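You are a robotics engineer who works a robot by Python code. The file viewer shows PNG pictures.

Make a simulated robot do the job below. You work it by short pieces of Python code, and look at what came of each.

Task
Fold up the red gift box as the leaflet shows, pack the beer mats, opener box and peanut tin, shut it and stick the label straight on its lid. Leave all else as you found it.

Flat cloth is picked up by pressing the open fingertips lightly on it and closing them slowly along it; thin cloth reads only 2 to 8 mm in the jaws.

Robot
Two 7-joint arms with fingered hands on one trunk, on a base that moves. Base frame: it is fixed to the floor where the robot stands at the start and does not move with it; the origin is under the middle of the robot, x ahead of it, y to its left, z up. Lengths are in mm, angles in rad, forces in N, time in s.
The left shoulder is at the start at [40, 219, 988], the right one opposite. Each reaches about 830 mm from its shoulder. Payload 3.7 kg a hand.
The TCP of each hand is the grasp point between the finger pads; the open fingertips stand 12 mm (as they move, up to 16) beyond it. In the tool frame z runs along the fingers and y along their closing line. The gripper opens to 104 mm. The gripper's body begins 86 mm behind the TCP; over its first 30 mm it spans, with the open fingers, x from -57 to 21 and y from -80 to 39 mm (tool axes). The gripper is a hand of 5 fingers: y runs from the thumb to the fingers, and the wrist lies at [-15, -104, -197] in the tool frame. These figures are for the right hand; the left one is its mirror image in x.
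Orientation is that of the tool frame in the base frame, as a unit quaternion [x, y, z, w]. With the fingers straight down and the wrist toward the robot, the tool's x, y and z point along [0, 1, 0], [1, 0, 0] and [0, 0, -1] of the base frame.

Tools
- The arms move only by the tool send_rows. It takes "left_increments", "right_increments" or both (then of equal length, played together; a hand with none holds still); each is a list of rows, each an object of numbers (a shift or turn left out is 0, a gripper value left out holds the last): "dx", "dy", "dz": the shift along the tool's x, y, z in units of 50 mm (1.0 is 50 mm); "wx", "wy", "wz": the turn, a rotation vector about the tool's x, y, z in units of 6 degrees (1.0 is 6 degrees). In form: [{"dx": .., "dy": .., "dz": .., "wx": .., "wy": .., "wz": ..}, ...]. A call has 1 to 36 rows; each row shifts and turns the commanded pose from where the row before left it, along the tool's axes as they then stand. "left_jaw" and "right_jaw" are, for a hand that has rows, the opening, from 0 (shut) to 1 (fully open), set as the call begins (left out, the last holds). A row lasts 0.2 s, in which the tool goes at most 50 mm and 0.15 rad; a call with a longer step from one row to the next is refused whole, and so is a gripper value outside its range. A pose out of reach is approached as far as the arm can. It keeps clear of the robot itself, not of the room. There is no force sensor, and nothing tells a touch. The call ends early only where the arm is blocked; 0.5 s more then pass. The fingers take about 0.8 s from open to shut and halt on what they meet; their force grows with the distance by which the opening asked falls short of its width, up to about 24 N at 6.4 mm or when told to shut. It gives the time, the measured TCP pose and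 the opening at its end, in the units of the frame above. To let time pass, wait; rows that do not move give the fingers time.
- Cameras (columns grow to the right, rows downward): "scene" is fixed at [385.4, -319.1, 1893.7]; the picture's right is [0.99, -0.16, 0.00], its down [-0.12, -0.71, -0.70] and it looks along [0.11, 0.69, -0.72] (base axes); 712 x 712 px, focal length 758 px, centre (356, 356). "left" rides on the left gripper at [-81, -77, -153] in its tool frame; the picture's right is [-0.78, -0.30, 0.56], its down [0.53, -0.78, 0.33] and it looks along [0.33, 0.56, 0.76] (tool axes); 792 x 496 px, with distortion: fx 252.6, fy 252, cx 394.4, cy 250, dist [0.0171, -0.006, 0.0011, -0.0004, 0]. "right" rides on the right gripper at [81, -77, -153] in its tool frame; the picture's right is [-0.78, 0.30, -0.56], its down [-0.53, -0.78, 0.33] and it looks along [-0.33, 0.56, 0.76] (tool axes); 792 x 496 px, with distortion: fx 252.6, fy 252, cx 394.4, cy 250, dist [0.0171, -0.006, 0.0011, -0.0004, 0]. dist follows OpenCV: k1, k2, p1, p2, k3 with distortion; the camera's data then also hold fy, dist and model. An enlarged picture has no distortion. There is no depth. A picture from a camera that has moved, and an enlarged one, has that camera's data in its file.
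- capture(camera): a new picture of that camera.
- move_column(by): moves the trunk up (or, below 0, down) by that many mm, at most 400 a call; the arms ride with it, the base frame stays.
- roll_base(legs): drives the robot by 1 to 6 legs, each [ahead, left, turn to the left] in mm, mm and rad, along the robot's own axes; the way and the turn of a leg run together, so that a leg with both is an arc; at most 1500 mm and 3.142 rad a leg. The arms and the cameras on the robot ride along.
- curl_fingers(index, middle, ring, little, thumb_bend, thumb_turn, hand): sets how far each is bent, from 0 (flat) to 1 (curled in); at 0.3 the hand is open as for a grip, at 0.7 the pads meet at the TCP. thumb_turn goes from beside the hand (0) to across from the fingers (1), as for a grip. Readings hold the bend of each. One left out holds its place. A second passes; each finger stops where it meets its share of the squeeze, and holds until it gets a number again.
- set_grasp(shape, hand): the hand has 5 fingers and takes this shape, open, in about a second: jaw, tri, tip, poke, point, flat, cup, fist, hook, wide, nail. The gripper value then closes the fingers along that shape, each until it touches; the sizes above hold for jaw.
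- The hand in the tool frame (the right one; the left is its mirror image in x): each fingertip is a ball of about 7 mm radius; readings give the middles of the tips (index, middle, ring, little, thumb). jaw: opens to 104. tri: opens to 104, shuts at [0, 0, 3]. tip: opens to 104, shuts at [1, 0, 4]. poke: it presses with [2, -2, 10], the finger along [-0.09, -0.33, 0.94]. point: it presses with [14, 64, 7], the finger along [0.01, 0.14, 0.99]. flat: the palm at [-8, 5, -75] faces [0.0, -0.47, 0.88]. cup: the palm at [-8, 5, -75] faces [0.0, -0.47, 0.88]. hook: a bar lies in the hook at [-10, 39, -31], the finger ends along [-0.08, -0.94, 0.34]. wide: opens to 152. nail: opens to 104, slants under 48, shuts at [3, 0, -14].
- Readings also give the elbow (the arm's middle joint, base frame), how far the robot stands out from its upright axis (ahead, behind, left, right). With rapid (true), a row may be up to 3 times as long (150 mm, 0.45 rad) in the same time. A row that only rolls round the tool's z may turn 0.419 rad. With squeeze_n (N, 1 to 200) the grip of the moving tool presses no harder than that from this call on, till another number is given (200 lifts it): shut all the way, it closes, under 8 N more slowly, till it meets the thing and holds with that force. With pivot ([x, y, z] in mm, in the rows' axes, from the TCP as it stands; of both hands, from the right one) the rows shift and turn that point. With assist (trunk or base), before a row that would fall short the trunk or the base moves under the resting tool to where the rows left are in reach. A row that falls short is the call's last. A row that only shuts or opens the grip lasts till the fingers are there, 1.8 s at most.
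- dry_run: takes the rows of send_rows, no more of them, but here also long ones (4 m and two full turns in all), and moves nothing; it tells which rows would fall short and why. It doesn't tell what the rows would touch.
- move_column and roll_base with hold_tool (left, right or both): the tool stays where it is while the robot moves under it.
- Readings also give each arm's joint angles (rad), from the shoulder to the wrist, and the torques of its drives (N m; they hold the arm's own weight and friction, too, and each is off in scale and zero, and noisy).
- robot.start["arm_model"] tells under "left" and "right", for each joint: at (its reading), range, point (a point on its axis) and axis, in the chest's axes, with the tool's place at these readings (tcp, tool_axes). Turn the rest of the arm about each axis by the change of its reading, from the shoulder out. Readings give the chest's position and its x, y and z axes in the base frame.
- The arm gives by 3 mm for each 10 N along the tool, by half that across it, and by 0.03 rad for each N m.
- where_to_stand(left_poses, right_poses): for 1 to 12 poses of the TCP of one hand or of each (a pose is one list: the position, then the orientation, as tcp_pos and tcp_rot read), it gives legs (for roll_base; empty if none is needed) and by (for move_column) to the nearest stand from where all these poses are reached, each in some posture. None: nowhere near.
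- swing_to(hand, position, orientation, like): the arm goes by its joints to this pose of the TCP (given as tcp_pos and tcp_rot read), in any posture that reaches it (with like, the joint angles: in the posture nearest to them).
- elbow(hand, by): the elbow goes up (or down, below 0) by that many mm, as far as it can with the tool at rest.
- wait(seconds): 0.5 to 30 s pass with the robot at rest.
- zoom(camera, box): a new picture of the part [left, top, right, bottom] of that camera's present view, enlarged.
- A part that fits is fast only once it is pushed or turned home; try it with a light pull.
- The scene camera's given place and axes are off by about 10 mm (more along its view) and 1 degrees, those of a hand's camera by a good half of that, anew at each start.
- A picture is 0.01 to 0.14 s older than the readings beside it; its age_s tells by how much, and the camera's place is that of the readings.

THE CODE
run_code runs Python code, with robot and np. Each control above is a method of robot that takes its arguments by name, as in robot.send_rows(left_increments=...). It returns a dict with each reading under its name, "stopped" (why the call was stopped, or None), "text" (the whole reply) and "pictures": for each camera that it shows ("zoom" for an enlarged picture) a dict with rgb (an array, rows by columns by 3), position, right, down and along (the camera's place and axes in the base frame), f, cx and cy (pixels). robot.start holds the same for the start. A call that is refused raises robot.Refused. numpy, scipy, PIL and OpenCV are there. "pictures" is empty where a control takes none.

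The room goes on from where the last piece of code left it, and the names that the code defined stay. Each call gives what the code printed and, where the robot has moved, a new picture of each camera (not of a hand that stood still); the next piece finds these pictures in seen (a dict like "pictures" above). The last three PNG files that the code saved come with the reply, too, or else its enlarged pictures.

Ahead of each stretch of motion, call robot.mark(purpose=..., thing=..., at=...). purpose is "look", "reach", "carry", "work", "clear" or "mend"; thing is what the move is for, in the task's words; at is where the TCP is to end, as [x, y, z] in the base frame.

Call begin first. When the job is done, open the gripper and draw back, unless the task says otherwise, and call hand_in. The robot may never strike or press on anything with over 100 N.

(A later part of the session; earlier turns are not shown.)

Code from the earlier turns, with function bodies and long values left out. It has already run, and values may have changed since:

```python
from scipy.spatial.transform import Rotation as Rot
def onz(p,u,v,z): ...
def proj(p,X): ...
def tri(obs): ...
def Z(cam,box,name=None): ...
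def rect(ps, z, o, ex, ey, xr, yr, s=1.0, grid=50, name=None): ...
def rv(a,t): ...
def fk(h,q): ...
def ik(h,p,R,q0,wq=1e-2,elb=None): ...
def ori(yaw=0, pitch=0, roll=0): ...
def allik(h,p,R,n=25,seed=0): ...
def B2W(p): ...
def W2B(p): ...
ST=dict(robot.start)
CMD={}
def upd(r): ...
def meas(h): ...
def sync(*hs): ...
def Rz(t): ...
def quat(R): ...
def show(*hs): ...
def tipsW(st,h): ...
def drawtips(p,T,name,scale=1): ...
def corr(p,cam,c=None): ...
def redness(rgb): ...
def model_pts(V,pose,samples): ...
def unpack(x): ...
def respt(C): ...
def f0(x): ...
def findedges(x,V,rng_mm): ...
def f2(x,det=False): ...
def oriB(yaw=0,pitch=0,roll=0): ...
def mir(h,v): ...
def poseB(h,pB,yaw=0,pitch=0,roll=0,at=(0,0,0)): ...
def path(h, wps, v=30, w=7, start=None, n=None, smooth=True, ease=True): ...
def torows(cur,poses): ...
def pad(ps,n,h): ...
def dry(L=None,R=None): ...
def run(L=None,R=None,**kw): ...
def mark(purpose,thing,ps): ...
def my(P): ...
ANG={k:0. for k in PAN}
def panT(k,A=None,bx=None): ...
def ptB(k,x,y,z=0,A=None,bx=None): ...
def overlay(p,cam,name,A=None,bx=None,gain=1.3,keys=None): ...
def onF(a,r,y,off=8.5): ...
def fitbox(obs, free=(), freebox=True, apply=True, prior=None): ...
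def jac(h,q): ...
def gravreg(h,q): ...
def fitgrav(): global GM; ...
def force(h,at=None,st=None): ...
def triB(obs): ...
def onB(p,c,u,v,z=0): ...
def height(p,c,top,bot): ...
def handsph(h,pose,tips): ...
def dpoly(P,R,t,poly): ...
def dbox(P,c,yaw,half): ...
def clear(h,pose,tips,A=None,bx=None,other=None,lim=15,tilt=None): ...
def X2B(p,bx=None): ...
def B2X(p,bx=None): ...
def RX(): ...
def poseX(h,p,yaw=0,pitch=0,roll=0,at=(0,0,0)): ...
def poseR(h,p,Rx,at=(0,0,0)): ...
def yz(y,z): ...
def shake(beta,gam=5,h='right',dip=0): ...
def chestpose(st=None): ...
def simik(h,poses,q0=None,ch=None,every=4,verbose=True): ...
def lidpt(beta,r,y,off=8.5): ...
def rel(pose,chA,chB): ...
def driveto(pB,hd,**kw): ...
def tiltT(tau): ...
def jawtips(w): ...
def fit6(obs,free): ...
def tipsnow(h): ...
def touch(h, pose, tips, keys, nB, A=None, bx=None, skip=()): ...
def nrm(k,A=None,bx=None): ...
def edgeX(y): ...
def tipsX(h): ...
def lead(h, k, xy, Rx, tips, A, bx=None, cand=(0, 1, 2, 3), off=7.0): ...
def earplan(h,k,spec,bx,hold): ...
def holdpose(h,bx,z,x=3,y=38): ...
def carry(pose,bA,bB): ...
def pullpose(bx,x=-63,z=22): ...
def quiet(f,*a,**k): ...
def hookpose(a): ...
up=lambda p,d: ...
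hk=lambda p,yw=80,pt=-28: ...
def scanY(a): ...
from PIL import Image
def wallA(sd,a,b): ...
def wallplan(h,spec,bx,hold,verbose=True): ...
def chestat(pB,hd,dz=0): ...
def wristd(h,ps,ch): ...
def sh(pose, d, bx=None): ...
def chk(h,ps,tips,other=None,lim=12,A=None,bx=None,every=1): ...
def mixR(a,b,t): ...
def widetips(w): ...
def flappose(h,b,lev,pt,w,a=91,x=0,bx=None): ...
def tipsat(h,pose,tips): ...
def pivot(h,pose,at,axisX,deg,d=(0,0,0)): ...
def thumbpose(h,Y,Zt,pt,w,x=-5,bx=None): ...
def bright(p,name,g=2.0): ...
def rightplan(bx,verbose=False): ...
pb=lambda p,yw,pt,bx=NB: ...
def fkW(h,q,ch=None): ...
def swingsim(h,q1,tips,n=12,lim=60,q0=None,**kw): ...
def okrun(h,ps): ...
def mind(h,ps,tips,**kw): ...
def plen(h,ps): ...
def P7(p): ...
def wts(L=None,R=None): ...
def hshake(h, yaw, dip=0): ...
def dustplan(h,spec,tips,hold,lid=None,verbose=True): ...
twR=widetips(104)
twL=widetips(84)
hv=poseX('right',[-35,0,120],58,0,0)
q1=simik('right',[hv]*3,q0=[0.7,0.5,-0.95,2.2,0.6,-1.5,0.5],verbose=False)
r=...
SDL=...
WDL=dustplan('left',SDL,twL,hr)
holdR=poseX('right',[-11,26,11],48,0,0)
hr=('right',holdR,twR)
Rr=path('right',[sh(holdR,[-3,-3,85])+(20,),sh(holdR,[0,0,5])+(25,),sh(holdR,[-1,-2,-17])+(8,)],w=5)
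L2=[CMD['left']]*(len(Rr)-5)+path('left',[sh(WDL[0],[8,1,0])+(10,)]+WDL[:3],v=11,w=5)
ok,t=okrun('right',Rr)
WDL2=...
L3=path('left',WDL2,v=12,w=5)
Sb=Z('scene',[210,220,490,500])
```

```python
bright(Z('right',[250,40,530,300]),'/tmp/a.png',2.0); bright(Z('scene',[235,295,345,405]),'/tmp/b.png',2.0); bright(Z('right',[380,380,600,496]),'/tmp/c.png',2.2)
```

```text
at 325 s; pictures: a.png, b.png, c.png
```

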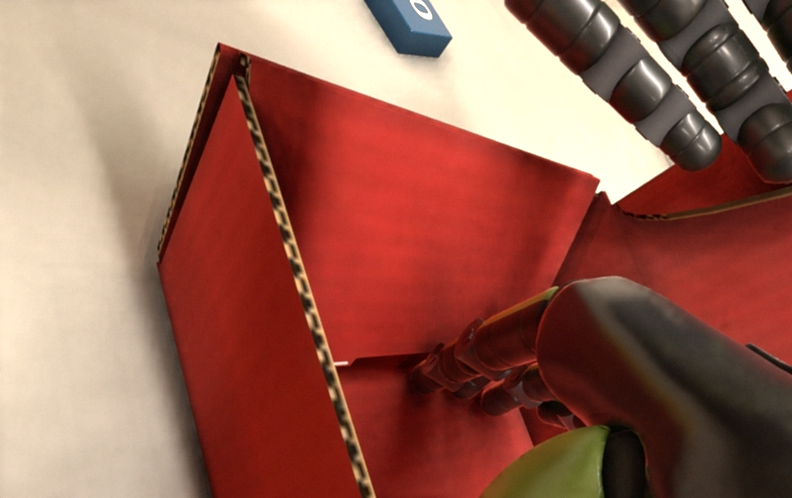

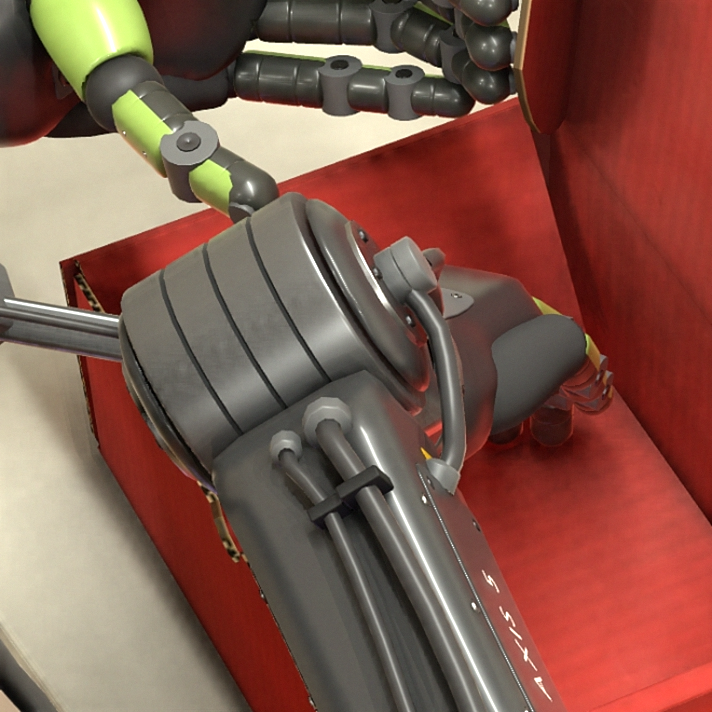

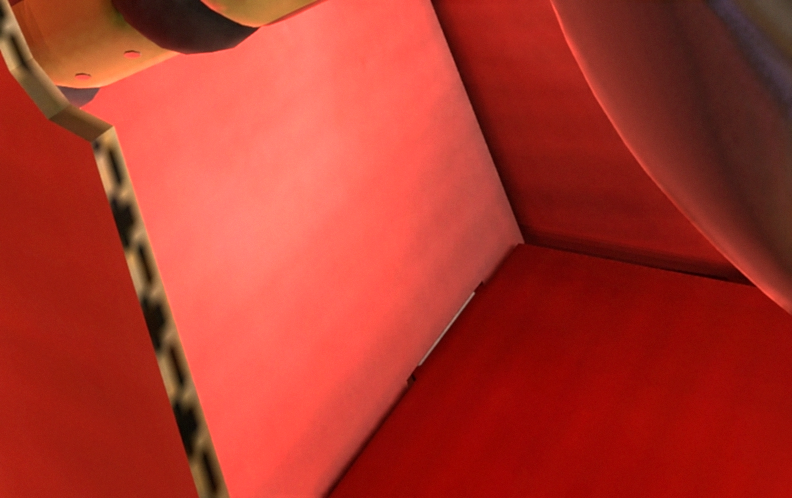

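```python
ANG.update({'lid':-4,'dL':90}); Apop=wallA('L',86,140)
hold3=poseX('right',[-11,-25,11],48,0,0); hr3=('right',hold3,twR)
mR=(meas('right')[0],CMD['right'][1]); c=CMD['left']
Rr=[CMD['right']]*5+path('right',[sh(mR,[0,-1,5])+(12,),sh(hold3,[0,3,7])+(14,),sh(hold3,[-1,-2,-14])+(8,)])
hovL=thumbpose('left',142,100,4,76,x=-38); print(tipsat('left',hovL,widetips(76)))
L1=path('left',[sh(c,[-22,42,0])+(18,),(poseX('left',[-50,135,150])[0],mixR(c[1],hovL[1],.35),22),hovL+(20,)],w=7.5)
chk('left',L1,widetips(76),other=('right',Rr,twR),lim=16,A=Apop); print(len(L1),len(Rr))
print(clear(*hr3,Apop,lim=20)); dry(L1,Rr)
pin=poseX('left',[-36,116.5,29],-90,0,0); print(clear('left',pin,widetips(12),lim=25,other=hr3))
```

```text
[[-44.   50.9 105.2]
 [-27.   50.6 104.4]
 [-10.5  49.9 108.4]
 [  5.5  52.8 125.8]
 [-38.  142.  100. ]]
   left 0 dL/f0:-9
   left 1 dL/tip2:-8
   left 2 dL/tip1:-6
   left 3 dL/tip1:0
   left 4 dL/tip1:7
   left 5 dL/tip1:13
   left 12 dL/f2:13
   left 13 dL/f2:9
   left 14 dL/f2:6
   left 15 dL/tip3:4
   left 16 dL/f3:-2
   left 17 dL/f3:-2
   left 18 dL/f3:0
   left 19 dL/f3:3
   left 20 dL/palm:2
   left 21 dL/palm:6
22 14
base/tip1:-2 F/thumb:15 B/tip3:10 table/tip1:-0
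left 22 every row is in reach
left fingertips at the last pose, as now bent (base frame): [[369.0, 704.0, 886.0], [384.0, 710.0, 886.0], [401.0, 715.0, 890.0], [415.0, 720.0, 905.0], [344.0, 799.0, 880.0]]
right 14 every row is in reach
right fingertips at the last pose, as now bent (base frame): [[437.0, 694.0, 774.0], [456.0, 694.0, 776.0], [471.0, 687.0, 779.0], [484.0, 679.0, 798.0], [400.0, 592.0, 777.0]]
base/tip1:15 F/palm:19 eFL/thumb:5 eBL/tip3:7 dL/palm:18 sL/thumb:2 pL/palm:5 iL/tip0:2 table/tip1:17
at 325 s; pictures: scene
```

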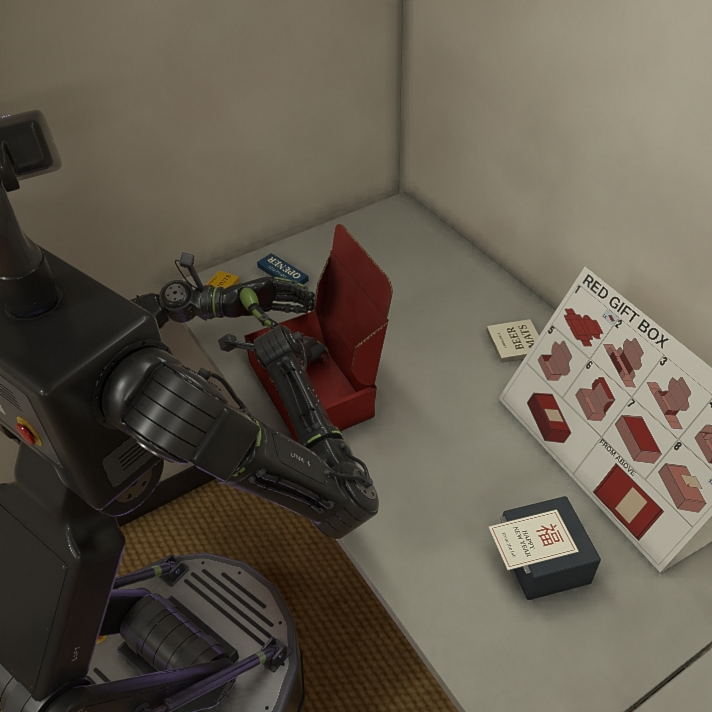

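```python
hovL=thumbpose('left',146,97,6,76,x=-52)
L1=path('left',[sh(c,[-22,44,0])+(18,),(poseX('left',[-62,138,146])[0],mixR(c[1],hovL[1],.35),22),(sh(hovL,[-10,18,18])[0],mixR(c[1],hovL[1],.75),20),hovL+(20,)],w=7.5)
chk('left',L1[5:],widetips(76),other=('right',Rr[-1],twR),lim=14,A=Apop)
mark('mend','red gift box: left inner flap sprang out of its slots',L1)
run(L1,Rr,left_jaw=0.5); show(); force('right',at=(0,0,0))
Sb=Z('scene',[210,220,490,500]); overlay(Sb,'scene','/tmp/a.png',keys=['base','F','B','lid','tuck','dL','dR','sL','sR','iL'],A=Apop)
overlay(robot.capture(camera='right')['pictures']['right'],'right','/tmp/b.png',keys=['F','dL','sL','iL'],A=Apop)
```

```text
left 10 dL/f3:12
   left 11 dL/f3:12
   left 12 dL/f3:12
left tcpB [-24.5 110.8 102.2] err [-1.2 -1.4 -1.9] rot err [-0.1  0.1  0. ] w 76.0 bend [0.41, 0.41, 0.41, 0.44, 0.41, 0.99]
   q [0.759, 0.396, -0.712, 1.55, 1.499, -1.644, -1.161] elbowB [-246.3  336.1  206.5] tq [13.67, 0.04, 5.37, 3.75, 0.87, 0.44, 0.06]
   tipsB [[-38.5, 67.5, 103.9], [-22.0, 63.7, 102.4], [-5.3, 60.9, 107.4], [9.4, 62.0, 119.8], [-16.5, 155.7, 94.8]]
right tcpB [ -6.8 -16.9  11.3] err [-0.2  3.5 14.3] rot err [ 1.  -1.5  0.1] w 95.8 bend [0.31, 0.3, 0.31, 0.31, 0.36, 0.97]
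   q [0.421, 0.597, -0.981, 2.054, 0.26, -1.213, 0.705] elbowB [-166.1 -375.5  166.1] tq [3.89, 4.2, -0.39, -1.9, 0.47, -0.85, -0.31]
   tipsB [[34.8, 23.1, 10.1], [45.9, 10.8, 9.7], [57.2, -3.0, 13.7], [63.5, -16.0, 32.1], [-53.6, -53.0, 8.2]]
t 330.2 base [70.7, 428.8, 0.745] chest [74.6, 427.8, 1193.4]
right pushes with (B) [  2.    0.9 -22. ] resid [ 1.4 -0.5 -0.2 -0.4  0.3 -0.  -0.2]
at 331 s; pictures: scene, right, left, a.png, b.png
```

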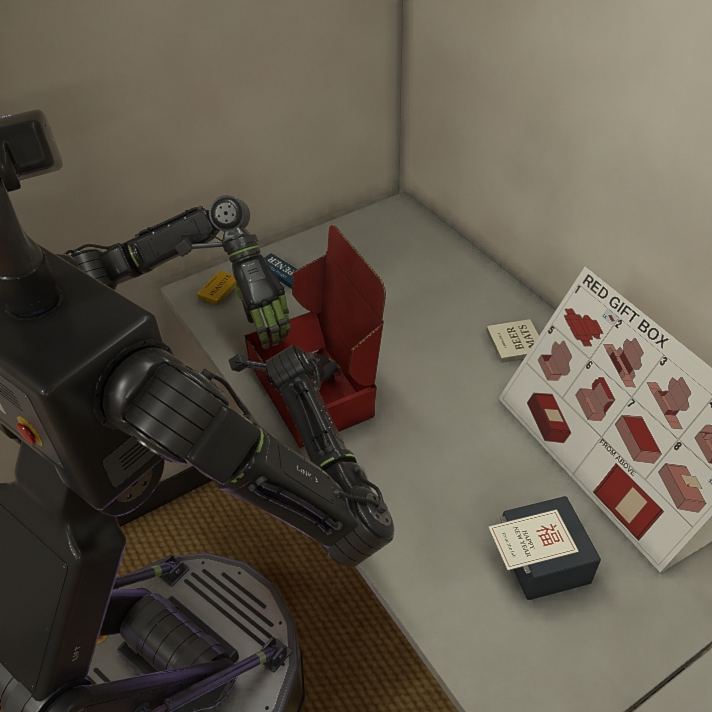

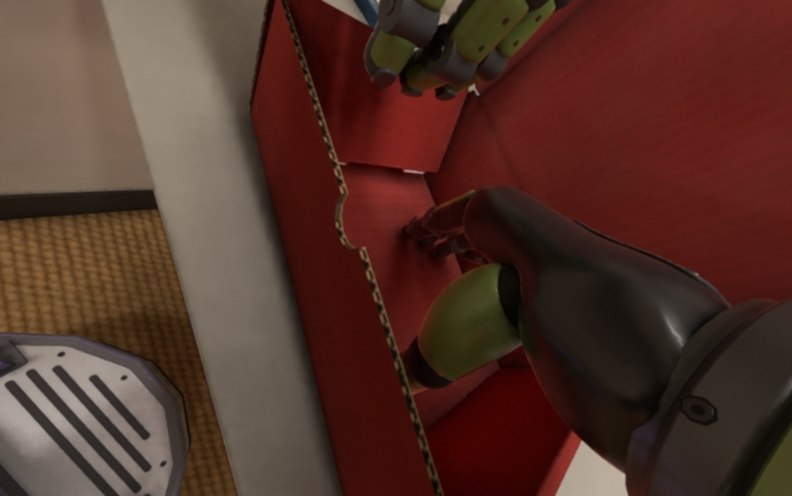

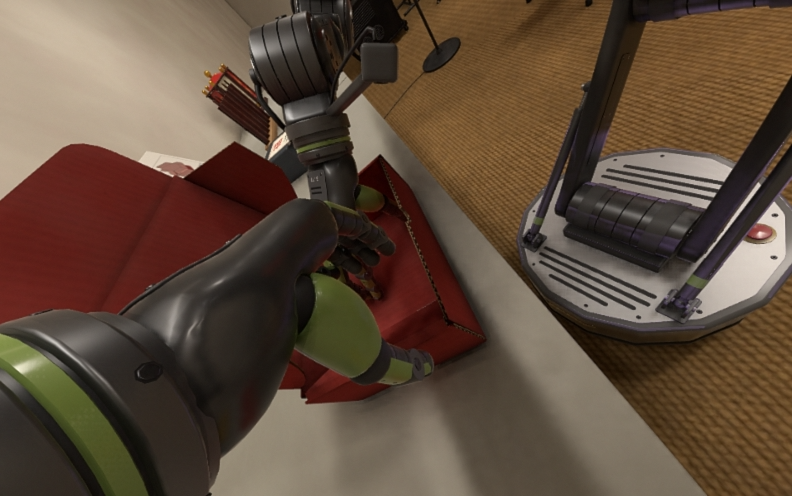

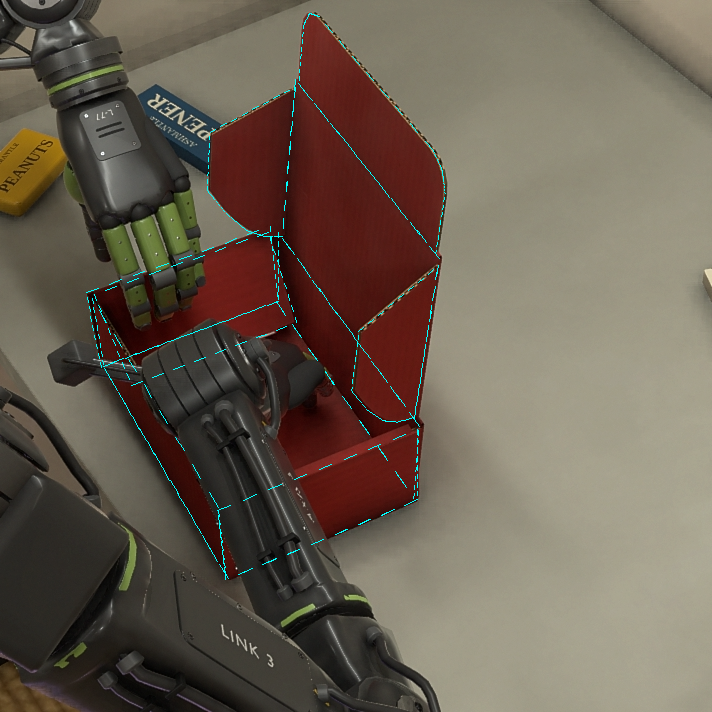

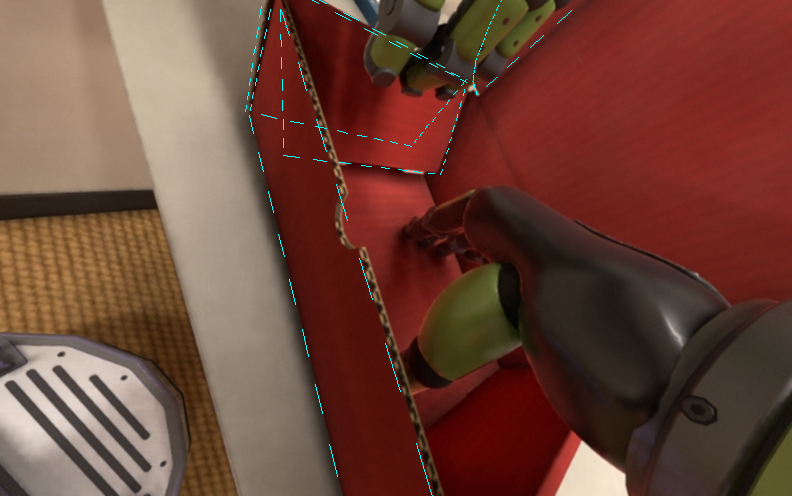

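```python
hr3=('right',meas('right'),ST['right_fingertips'])
p1=thumbpose('left',137,62,3,52,x=-42); p2=thumbpose('left',133,36,0,52,x=-37)
L2=path('left',[p1+(14,),p2+(12,)]); chk('left',L2,widetips(52),other=hr3,lim=10,A=Apop)
mark('mend','red gift box: left inner flap back into its slots',L2)
run(L2,left_jaw=0.34); print(tipsX('left').round(1))
L3=path('left',[poseX('left',[-36,109,30],-90,0,0),poseX('left',[-35,117,29],-90,0,0)],v=4)
run(L3,left_jaw=0.0,squeeze_n=7); print(ST['left_width'])
run([CMD['left']]*6,left_jaw=0.0,squeeze_n=200); show('left'); print(tipsX('left').round(1)); force('left',at=(0,0,0))
Zr=Z('right',[300,40,500,200]); bright(Zr,'/tmp/a.png',2.0); bright(Z('scene',[255,305,335,385]),'/tmp/b.png',2.2)
```

```text
left 0 sL/thumb:8 pL/thumb:8
   left 1 dL/palm:9 sL/thumb:2 pL/thumb:2 iL/thumb:8
   left 2 dL/palm:8 sL/thumb:3 pL/thumb:3 iL/thumb:8
   left 3 dL/palm:6 sL/thumb:3 pL/thumb:3 iL/thumb:8
   left 4 eFL/thumb:9 dL/palm:8 sL/thumb:1 pL/thumb:2 iL/thumb:7
   left 5 eFL/thumb:6 sL/thumb:-2 pL/thumb:-2 iL/tip1:1
   left 6 eFL/thumb:4 sL/thumb:-4 pL/thumb:-4 iL/tip1:-1
[[-44.1  65.5  33.9]
 [-26.8  64.8  34.1]
 [-10.4  65.6  37.4]
 [  5.3  62.9  49.8]
 [-37.4 133.1  34.1]]
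21.1
left tcpB [ -3.7 123.8  27.1] err [-0.  -1.6 -1.9] rot err [-0.5 -0.1 -0.1] w 3.7 bend [0.71, 0.71, 0.71, 0.71, 0.62, 1.0]
   q [0.738, 0.353, -0.796, 1.363, 1.367, -1.555, -1.323] elbowB [-245.   322.2  195.3] tq [13.26, 0.47, 4.74, 3.52, 0.73, -0.01, 0.08]
   tipsB [[-11.1, 120.3, 22.9], [6.4, 117.8, 24.5], [21.4, 113.1, 28.3], [37.8, 111.7, 39.4], [-2.1, 138.3, 24.5]]
t 336.5 base [70.8, 428.9, 0.745] chest [74.6, 428.2, 1193.4]
[[-41.4 110.7  22.9]
 [-23.7 111.3  24.5]
 [ -8.2 109.4  28.3]
 [  8.2 110.9  39.4]
 [-35.8 130.   24.5]]
left pushes with (B) [-0.4  1.1 -1.9] resid [-0.1 -0.6  0.4 -0.2 -0.1 -0.   0. ]
at 337 s; pictures: scene, right, left, a.png, b.png
```

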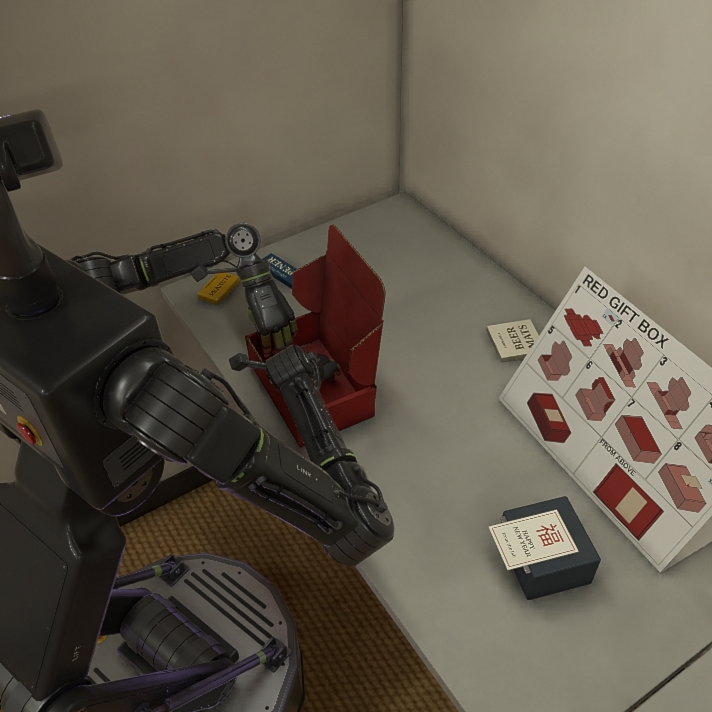

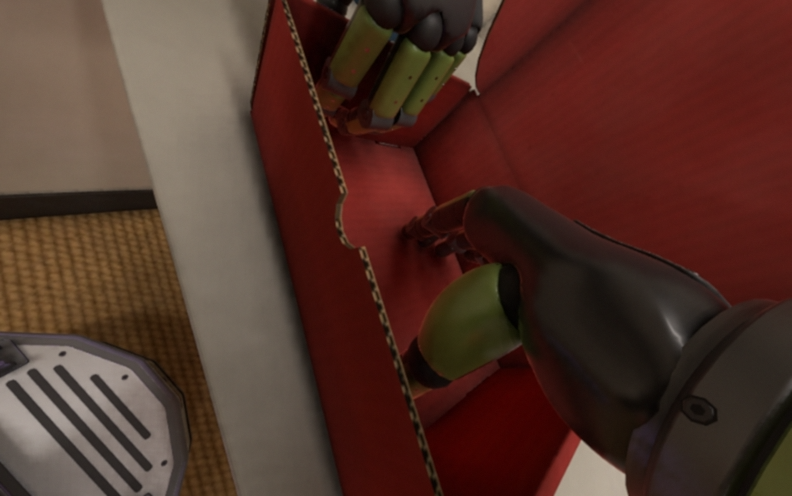

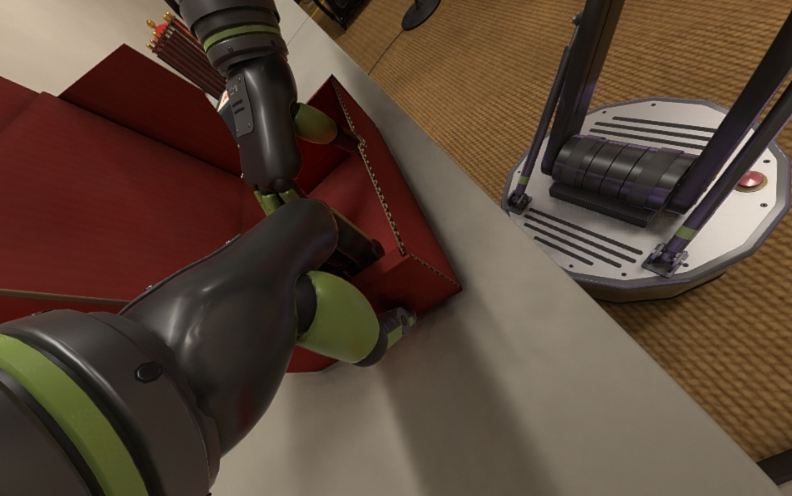

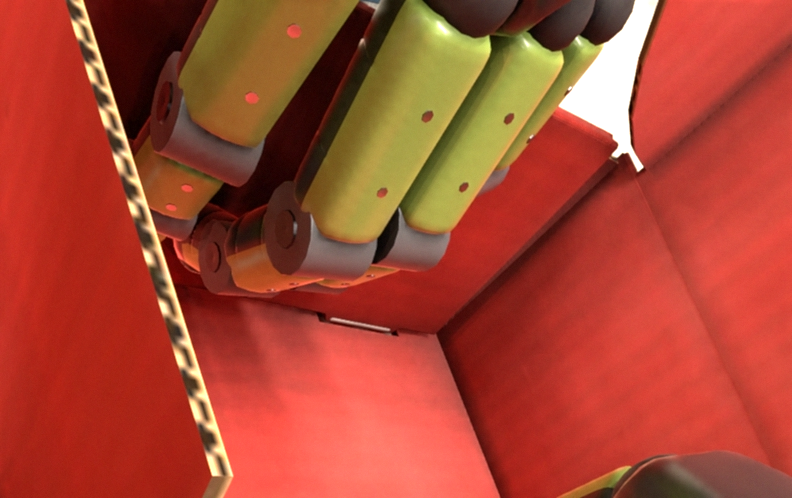

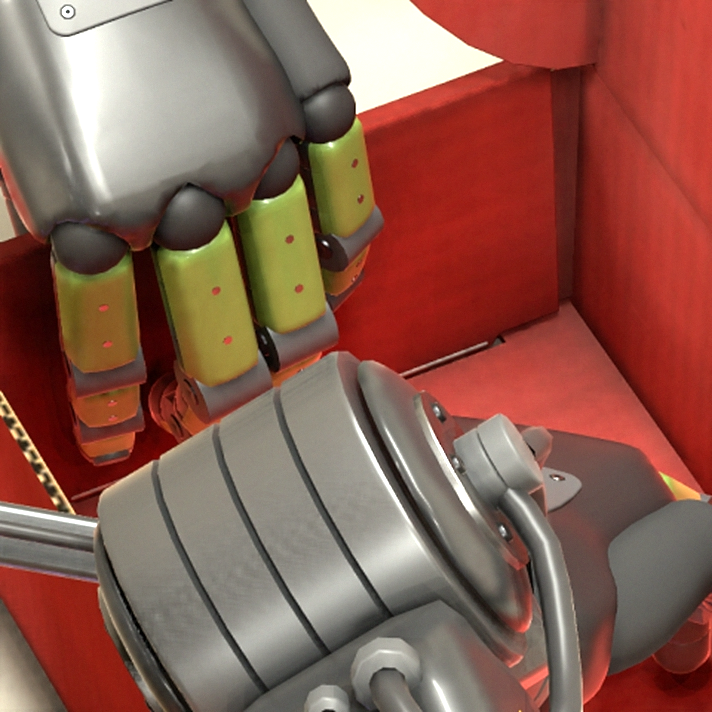

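```python
bx_=[366,130,422,165]
z0=Z('right',bx_); t0_=Z('right',[440,65,496,100])
L=[sh(CMD['left'],[0,0,-d]) for d in (3,6,9,11)]
mark('mend','red gift box: press the left tabs home',L)
run(L); force('left',at=(0,0,0)); show('left')
z1=Z('right',bx_); t1_=Z('right',[440,65,496,100])
Image.fromarray(np.clip(np.vstack([z0['rgb'],z1['rgb']])*2.2,0,255).astype(np.uint8)).save('/tmp/a.png')
Image.fromarray(np.clip(np.vstack([t0_['rgb'],t1_['rgb']])*1.6,0,255).astype(np.uint8)).save('/tmp/b.png')
```

```text
left pushes with (B) [  2.9  -0.8 -19.7] resid [-0.4 -0.4  0.4  0.3 -0.2  0.   0.1]
left tcpB [ -2.8 123.4  26. ] err [ 0.9 -1.9  8. ] rot err [-0.4 -0.4 -0.3] w 3.6 bend [0.71, 0.71, 0.71, 0.71, 0.62, 1.0]
   q [0.742, 0.349, -0.798, 1.351, 1.363, -1.553, -1.335] elbowB [-245.   322.9  199.8] tq [6.9, 1.42, 1.11, 0.65, -1.23, 0.64, -0.08]
   tipsB [[-10.6, 121.9, 22.3], [8.3, 116.9, 23.4], [23.1, 114.1, 27.0], [37.4, 111.0, 38.3], [-1.2, 137.9, 23.4]]
t 337.8 base [70.7, 428.9, 0.745] chest [72.1, 427.3, 1194.1]
at 338 s; pictures: scene, a.png, b.png
```

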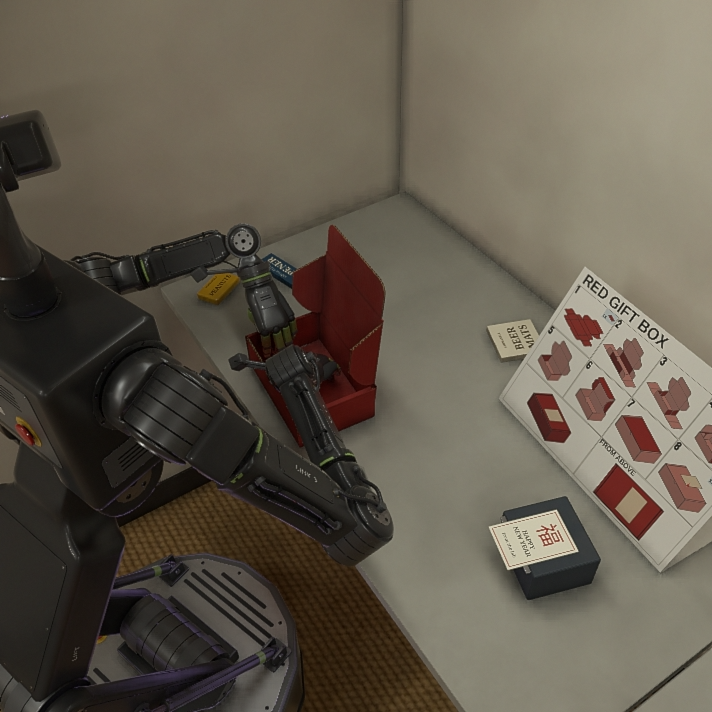

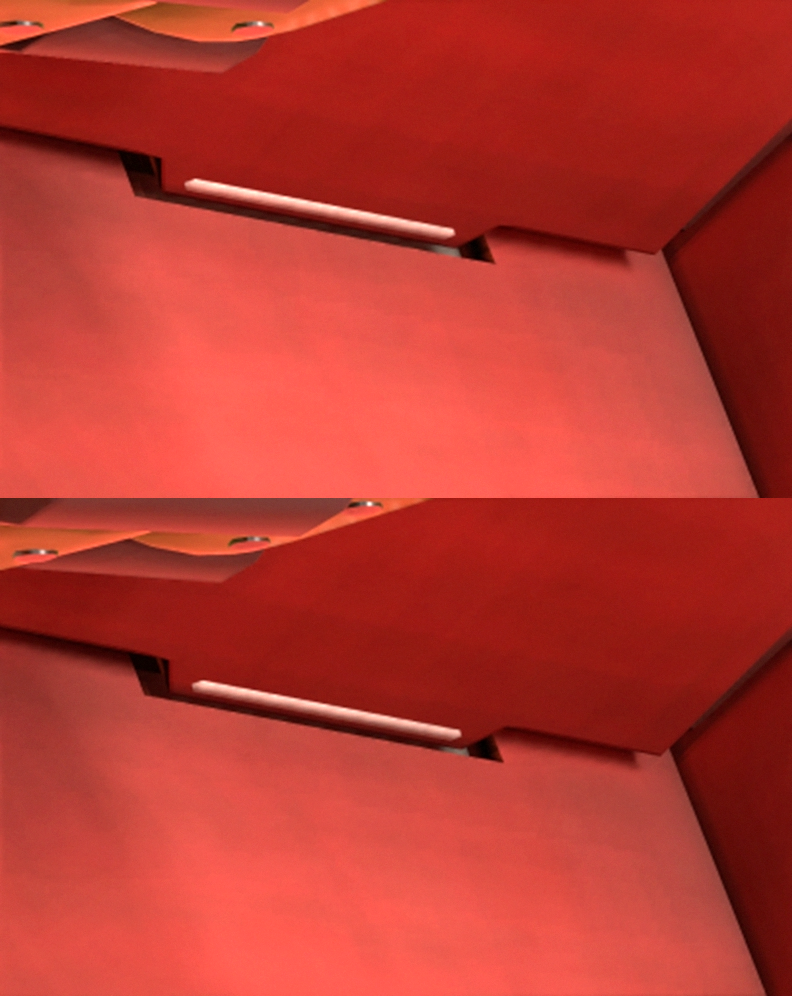

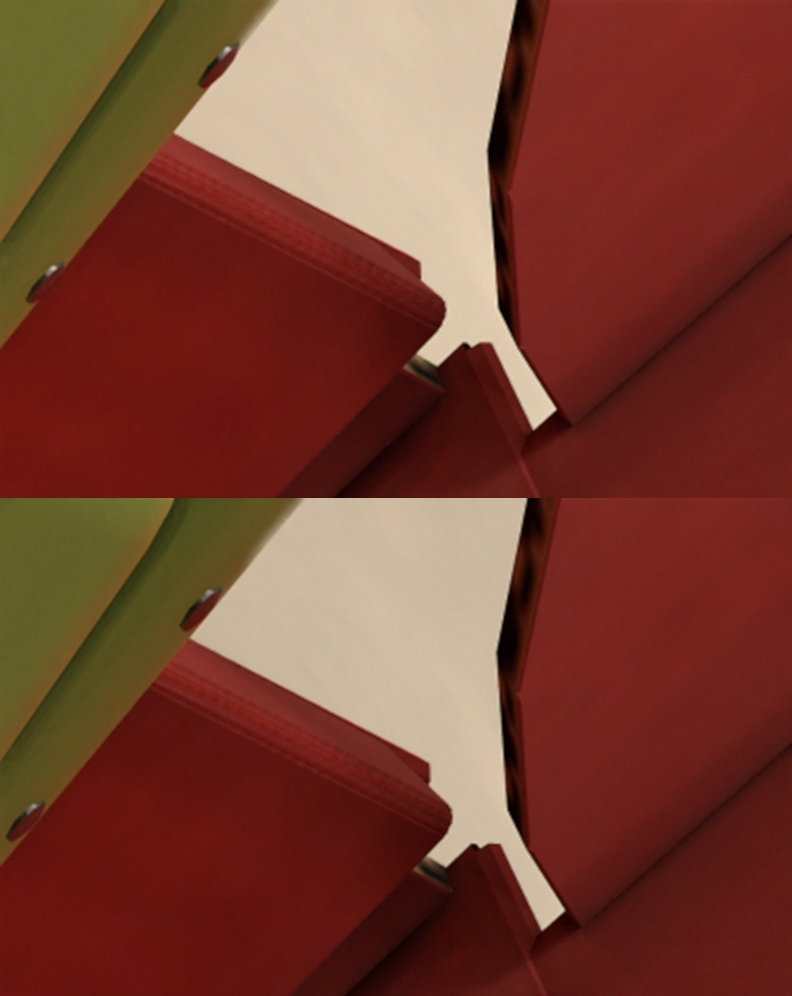

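```python
ANG.update({'sL':90,'pL':90,'iL':90,'lid':-4,'dL':90,'dR':76})
twL=widetips(91); holdL=poseX('left',[-11,22,11],-50,0,0); hl=('left',holdL,twL); print(clear(*hl,lim=22))
WD3=[]
for a,u,v,yw,pt,ld in [(76,58,47,62,24,-4),(100,58,47,58,24,-4),(120,60,51,54,24,-5),(136,62,57,50,24,-7)]:
    A={**ANG,'dR':a,'lid':ld}; p=lead('right','dR',(153+u,-109-v),ori(yw,pt),twR,A,cand=(0,1,2))
    R_,t_=panT('dR',A); T=[((W2B(p[0]+p[1]@np.array(t))-t_)@R_).round().tolist() for t in twR[:4]]
    print(a,[(t[0]-153,abs(t[1])-109,t[2]) for t in T],tipsat('right',p,twR)[1],'|',clear('right',p,twR,A,other=hl,lim=16),'|',clear(*hl,A,lim=20)); WD3.append(p)
mR=(meas('right')[0],CMD['right'][1]); mL=(meas('left')[0],CMD['left'][1])
preR=sh(WD3[0],[-4,-16,0])
R1=path('right',[sh(mR,[0,-2,6])+(14,),sh(mR,[-14,-8,92])+(35,),(poseX('right',[-58,-115,118])[0],mixR(mR[1],preR[1],.5),35),sh(preR,[-28,-8,0])+(30,),preR+(20,)],w=7)
L1=[sh(mL,[0,0,-3])]+[mL]*2+path('left',[sh(mL,[-12,0,72])+(28,),(poseX('left',[-42,70,100])[0],mixR(mL[1],holdL[1],.5),25),sh(holdL,[-6,6,80])+(25,),sh(holdL,[0,0,5])+(28,),sh(holdL,[0,2,-9])+(7,)],w=7,start=mL)
print(len(R1),len(L1)); chk('right',R1,twR,other=('left',L1,twL),lim=12); chk('left',L1,twL,lim=9)
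R2=path('right',[WD3[0]+(8,)]+WD3[1:],start=preR,v=10,w=5); print(wristd('right',R1+R2,chestpose()).round()); dry(L1,R1+R2)
```

```text
base/tip1:-3 F/thumb:17 B/f3:14 table/tip1:-1
76 [(58.0, 47.0, -8.0), (59.0, 34.0, -19.0), (65.0, 23.0, -30.0), (83.0, 21.0, -48.0)] [  60.  -135.7  140.4] | dR/tip0:-1 | base/tip1:-3 F/thumb:17 B/f3:14 table/tip1:-1
100 [(58.0, 49.0, -8.0), (59.0, 33.0, -14.0), (65.0, 19.0, -21.0), (82.0, 10.0, -37.0)] [  53.5 -116.8  141. ] | dR/tip0:-1 | base/tip1:-3 F/thumb:17 B/f3:14 table/tip1:-1
120 [(58.0, 61.0, -8.0), (60.0, 44.0, -9.0), (66.0, 29.0, -12.0), (83.0, 16.0, -26.0)] [ 47.1 -94.8 143.5] | dR/tip0:-1 | base/tip1:-3 F/thumb:17 B/f3:14 table/tip1:-1
136 [(58.0, 78.0, -11.0), (60.0, 61.0, -8.0), (66.0, 45.0, -8.0), (83.0, 30.0, -19.0)] [ 44.3 -71.  145.2] | dR/tip2:-1 | base/tip1:-3 F/thumb:17 B/f3:14 table/tip1:-1
13 18
   right 0 base/thumb:-8 B/tip3:10 table/tip1:-10
   right 1 base/tip1:4 B/tip3:12 table/tip1:6
   right 2 F/thumb:11
   right 3 F/thumb:7
   right 7 dR/tip3:7
   right 8 dR/f2:7
   left 0 eFL/palm:7 sL/palm:3 pL/palm:1 iL/palm:1
   left 1 eFL/palm:9 sL/palm:6 pL/palm:3 iL/palm:3
   left 2 eFL/palm:9 sL/palm:6 pL/palm:3 iL/palm:3
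   left 4 dL/palm:3
   left 5 dL/palm:8
   left 6 dL/palm:9
   left 14 base/tip1:7
   left 15 base/tip1:-4 table/tip1:-2
   left 16 base/thumb:-9 table/tip1:-9
   left 17 base/thumb:-8 table/tip1:-10
[359. 350. 330. 306. 286. 247. 216. 213. 225. 247. 269. 282. 289. 290. 291. 287. 279. 270. 263. 257. 252. 249. 246. 245.]
left 18 every row is in reach
left fingertips at the last pose, as now bent (base frame): [[406.0, 684.0, 779.0], [417.0, 700.0, 780.0], [426.0, 712.0, 784.0], [434.0, 725.0, 795.0], [394.0, 699.0, 781.0]]
right 24 right hand would fall short: row 7, 8, 9 (row 7: joint 4 at its end (1 is at the shoulder); short by 21.0 mm and 0.052 rad; another posture of the arm reaches the last pose; with assist the robot looks for a place from which the rows are in reach)
right fingertips at the last pose, as now bent (base frame): [[472.0, 625.0, 927.0], [489.0, 621.0, 927.0], [504.0, 613.0, 930.0], [515.0, 598.0, 947.0], [439.0, 524.0, 882.0]]
at 338 s; pictures: scene
```

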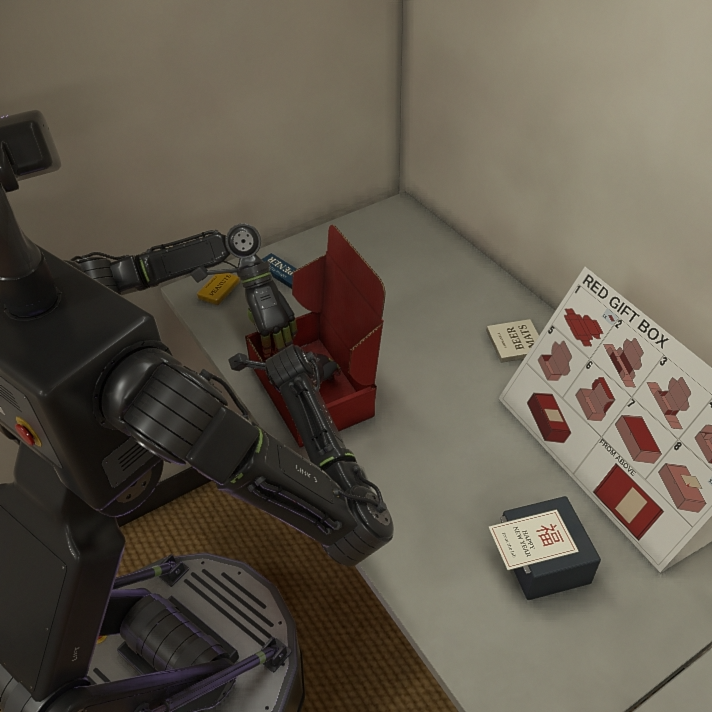

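```python
WD3=[]
for a,u,v,yw,pt,ld in [(76,58,48,80,18,-4),(100,58,48,72,18,-4),(120,60,50,64,18,-5),(137,60,52,58,18,-7)]:
    A={**ANG,'dR':a,'lid':ld}; p=lead('right','dR',(153+u,-109-v),ori(yw,pt),twR,A,cand=(0,1,2))
    R_,t_=panT('dR',A); T=[((W2B(p[0]+p[1]@np.array(t))-t_)@R_).round().tolist() for t in twR[:4]]
    print(a,[(t[0]-153,abs(t[1])-109,t[2]) for t in T],tipsat('right',p,twR)[1],'|',clear('right',p,twR,A,other=hl,lim=16)); WD3.append(p)
preR=sh(WD3[0],[-4,-16,0])
R1=path('right',[sh(mR,[0,-2,6])+(14,),(sh(mR,[-8,-6,92])[0],poseX('right',[0,0,0],58)[1],35),poseX('right',[-48,-100,108],88,3)+(30,),poseX('right',[-32,-185,112],88,10)+(30,),preR+(25,)],w=7)
L1=[sh(mL,[0,0,-3])]+[mL]*3+path('left',[sh(mL,[-8,0,22])+(22,),sh(mL,[-16,0,72])+(28,),(poseX('left',[-42,70,100])[0],mixR(mL[1],holdL[1],.5),25),sh(holdL,[-6,6,80])+(25,),sh(holdL,[0,0,5])+(28,),sh(holdL,[0,2,-9])+(7,)],w=7,start=mL)
print(len(R1),len(L1)); chk('right',R1,twR,other=('left',L1,twL),lim=12); chk('left',L1[:-4],twL,lim=9)
R2=path('right',[WD3[0]+(8,)]+WD3[1:],start=preR,v=10,w=5); print(wristd('right',R1+R2,chestpose()).round()); dry(L1,R1+R2)
```

```text
76 [(58.0, 50.0, -8.0), (59.0, 34.0, -14.0), (66.0, 20.0, -21.0), (85.0, 11.0, -35.0)] [  59.  -131.3  140.5] | dR/tip0:-0
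100 [(57.0, 57.0, -8.0), (58.0, 40.0, -10.0), (64.0, 25.0, -13.0), (83.0, 12.0, -24.0)] [  47.3 -111.7  140.8] | dR/tip0:-1
120 [(56.0, 70.0, -10.0), (58.0, 53.0, -8.0), (64.0, 37.0, -8.0), (83.0, 23.0, -17.0)] [ 39.5 -89.7 142.3] | dR/tip2:-0
137 [(53.0, 78.0, -16.0), (55.0, 62.0, -11.0), (62.0, 47.0, -8.0), (81.0, 31.0, -15.0)] [ 41.1 -71.2 141.5] | dR/tip2:-1
15 19
   right 0 base/thumb:-9 B/tip3:10 table/tip1:-9
   right 1 base/tip1:5 B/tip3:12 table/tip1:7
   right 9 dR/f3:10
   right 10 dR/f3:4
   right 11 dR/tip3:10
   left 0 eFL/palm:7 sL/palm:3 pL/palm:1 iL/palm:1
   left 1 eFL/palm:9 sL/palm:6 pL/palm:3 iL/palm:3
   left 2 eFL/palm:9 sL/palm:6 pL/palm:3 iL/palm:3
   left 3 eFL/palm:9 sL/palm:6 pL/palm:3 iL/palm:3
[359. 349. 329. 311. 305. 298. 289. 286. 287. 285. 289. 294. 307. 328. 340. 341. 342. 338. 326. 312. 300. 288. 278. 269. 263. 259. 257.]
left 19 every row is in reach
left fingertips at the last pose, as now bent (base frame): [[406.0, 684.0, 779.0], [417.0, 700.0, 780.0], [426.0, 712.0, 784.0], [434.0, 725.0, 795.0], [394.0, 699.0, 781.0]]
right 27 every row is in reach
right fingertips at the last pose, as now bent (base frame): [[469.0, 621.0, 923.0], [486.0, 620.0, 923.0], [502.0, 614.0, 927.0], [515.0, 602.0, 944.0], [449.0, 512.0, 890.0]]
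at 338 s; pictures: scene
```

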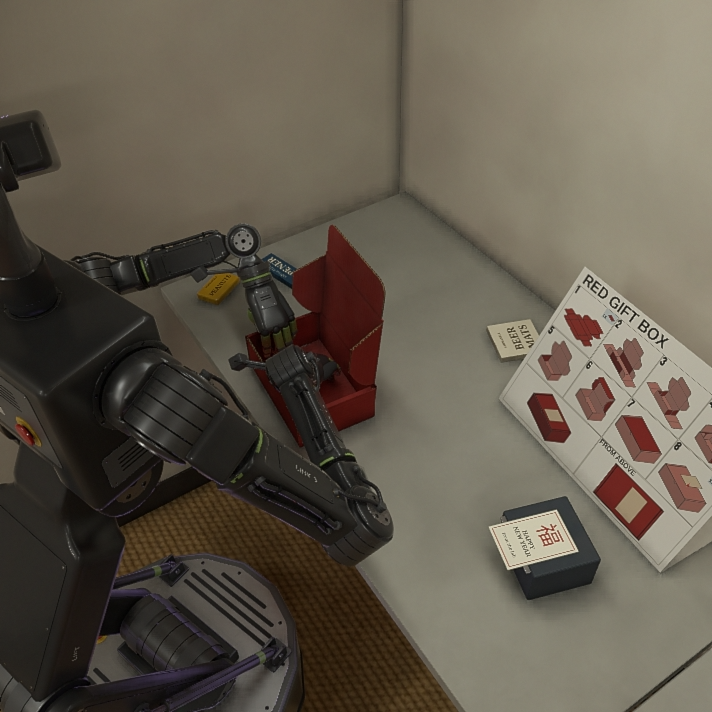

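```python
R1=path('right',[sh(mR,[0,-2,6])+(14,),(sh(mR,[-8,-6,92])[0],poseX('right',[0,0,0],58)[1],35),poseX('right',[-52,-100,108],88,3)+(30,),poseX('right',[-42,-192,112],88,10)+(30,),preR+(22,)],w=7)
chk('right',R1[2:],twR,other=('left',L1[2:],twL),lim=12)
mark('reach','red gift box: right dust flap',R1)
run(L1,R1,left_jaw=0.6); force('left',at=(0,0,0))
if not ST.get('stopped'):
    mark('work','red gift box: right dust flap',R2)
    run(R=R2); show(); print(tipsX('right').round(1))
Sb=Z('scene',[210,220,490,500]); overlay(Sb,'scene','/tmp/a.png',keys=['base','F','B','lid','tuck','dL','dR','sL','sR','iL'],A={**ANG,'dR':137,'lid':-7})
```

```text
left pushes with (B) [  2.1   0.2 -20.2] resid [ 0.1 -1.2  0.4 -0.4 -0.3 -0.1  0.2]
left tcpB [ 5.1 26.6 10. ] err [ 1.7 -3.   8. ] rot err [-0.8 -0.8 -0.4] w 91.9 bend [0.35, 0.33, 0.35, 0.36, 0.35, 0.98]
   q [0.557, 0.264, -0.848, 1.634, 0.873, -1.203, -0.459] elbowB [-277.5  286.7  150.2] tq [4.65, 0.9, 0.16, -1.15, -0.95, -0.45, 0.01]
   tipsB [[26.1, -23.0, 6.8], [42.3, -15.7, 7.6], [54.8, -7.3, 10.7], [66.6, 2.5, 27.6], [-21.7, 74.3, 6.3]]
right tcpB [ -10.6 -110.8  126.7] err [-1.5 -2.   0.1] rot err [ 0.1 -0.  -0.5] w 99.8 bend [0.33, 0.3, 0.31, 0.31, 0.2, 0.98]
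   q [0.288, 1.183, -0.74, 2.426, 0.45, -0.763, 0.707] elbowB [-205.6 -515.1  288. ] tq [7.34, 6.53, 5.97, 4.94, -0.41, 1.04, -0.09]
   tipsB [[20.8, -68.4, 140.1], [36.2, -75.9, 141.2], [47.0, -88.9, 144.2], [53.1, -104.5, 162.3], [-48.5, -151.6, 106.1]]
t 345.7 base [70.8, 428.8, 0.745] chest [74.3, 426.4, 1190.5]
[[  23.5  -69.3  140.1]
 [  40.   -73.9  141.2]
 [  53.   -84.9  144.2]
 [  61.7  -99.1  162.3]
 [ -29.9 -163.5  106.1]]
at 346 s; pictures: scene, right, left, a.png
```

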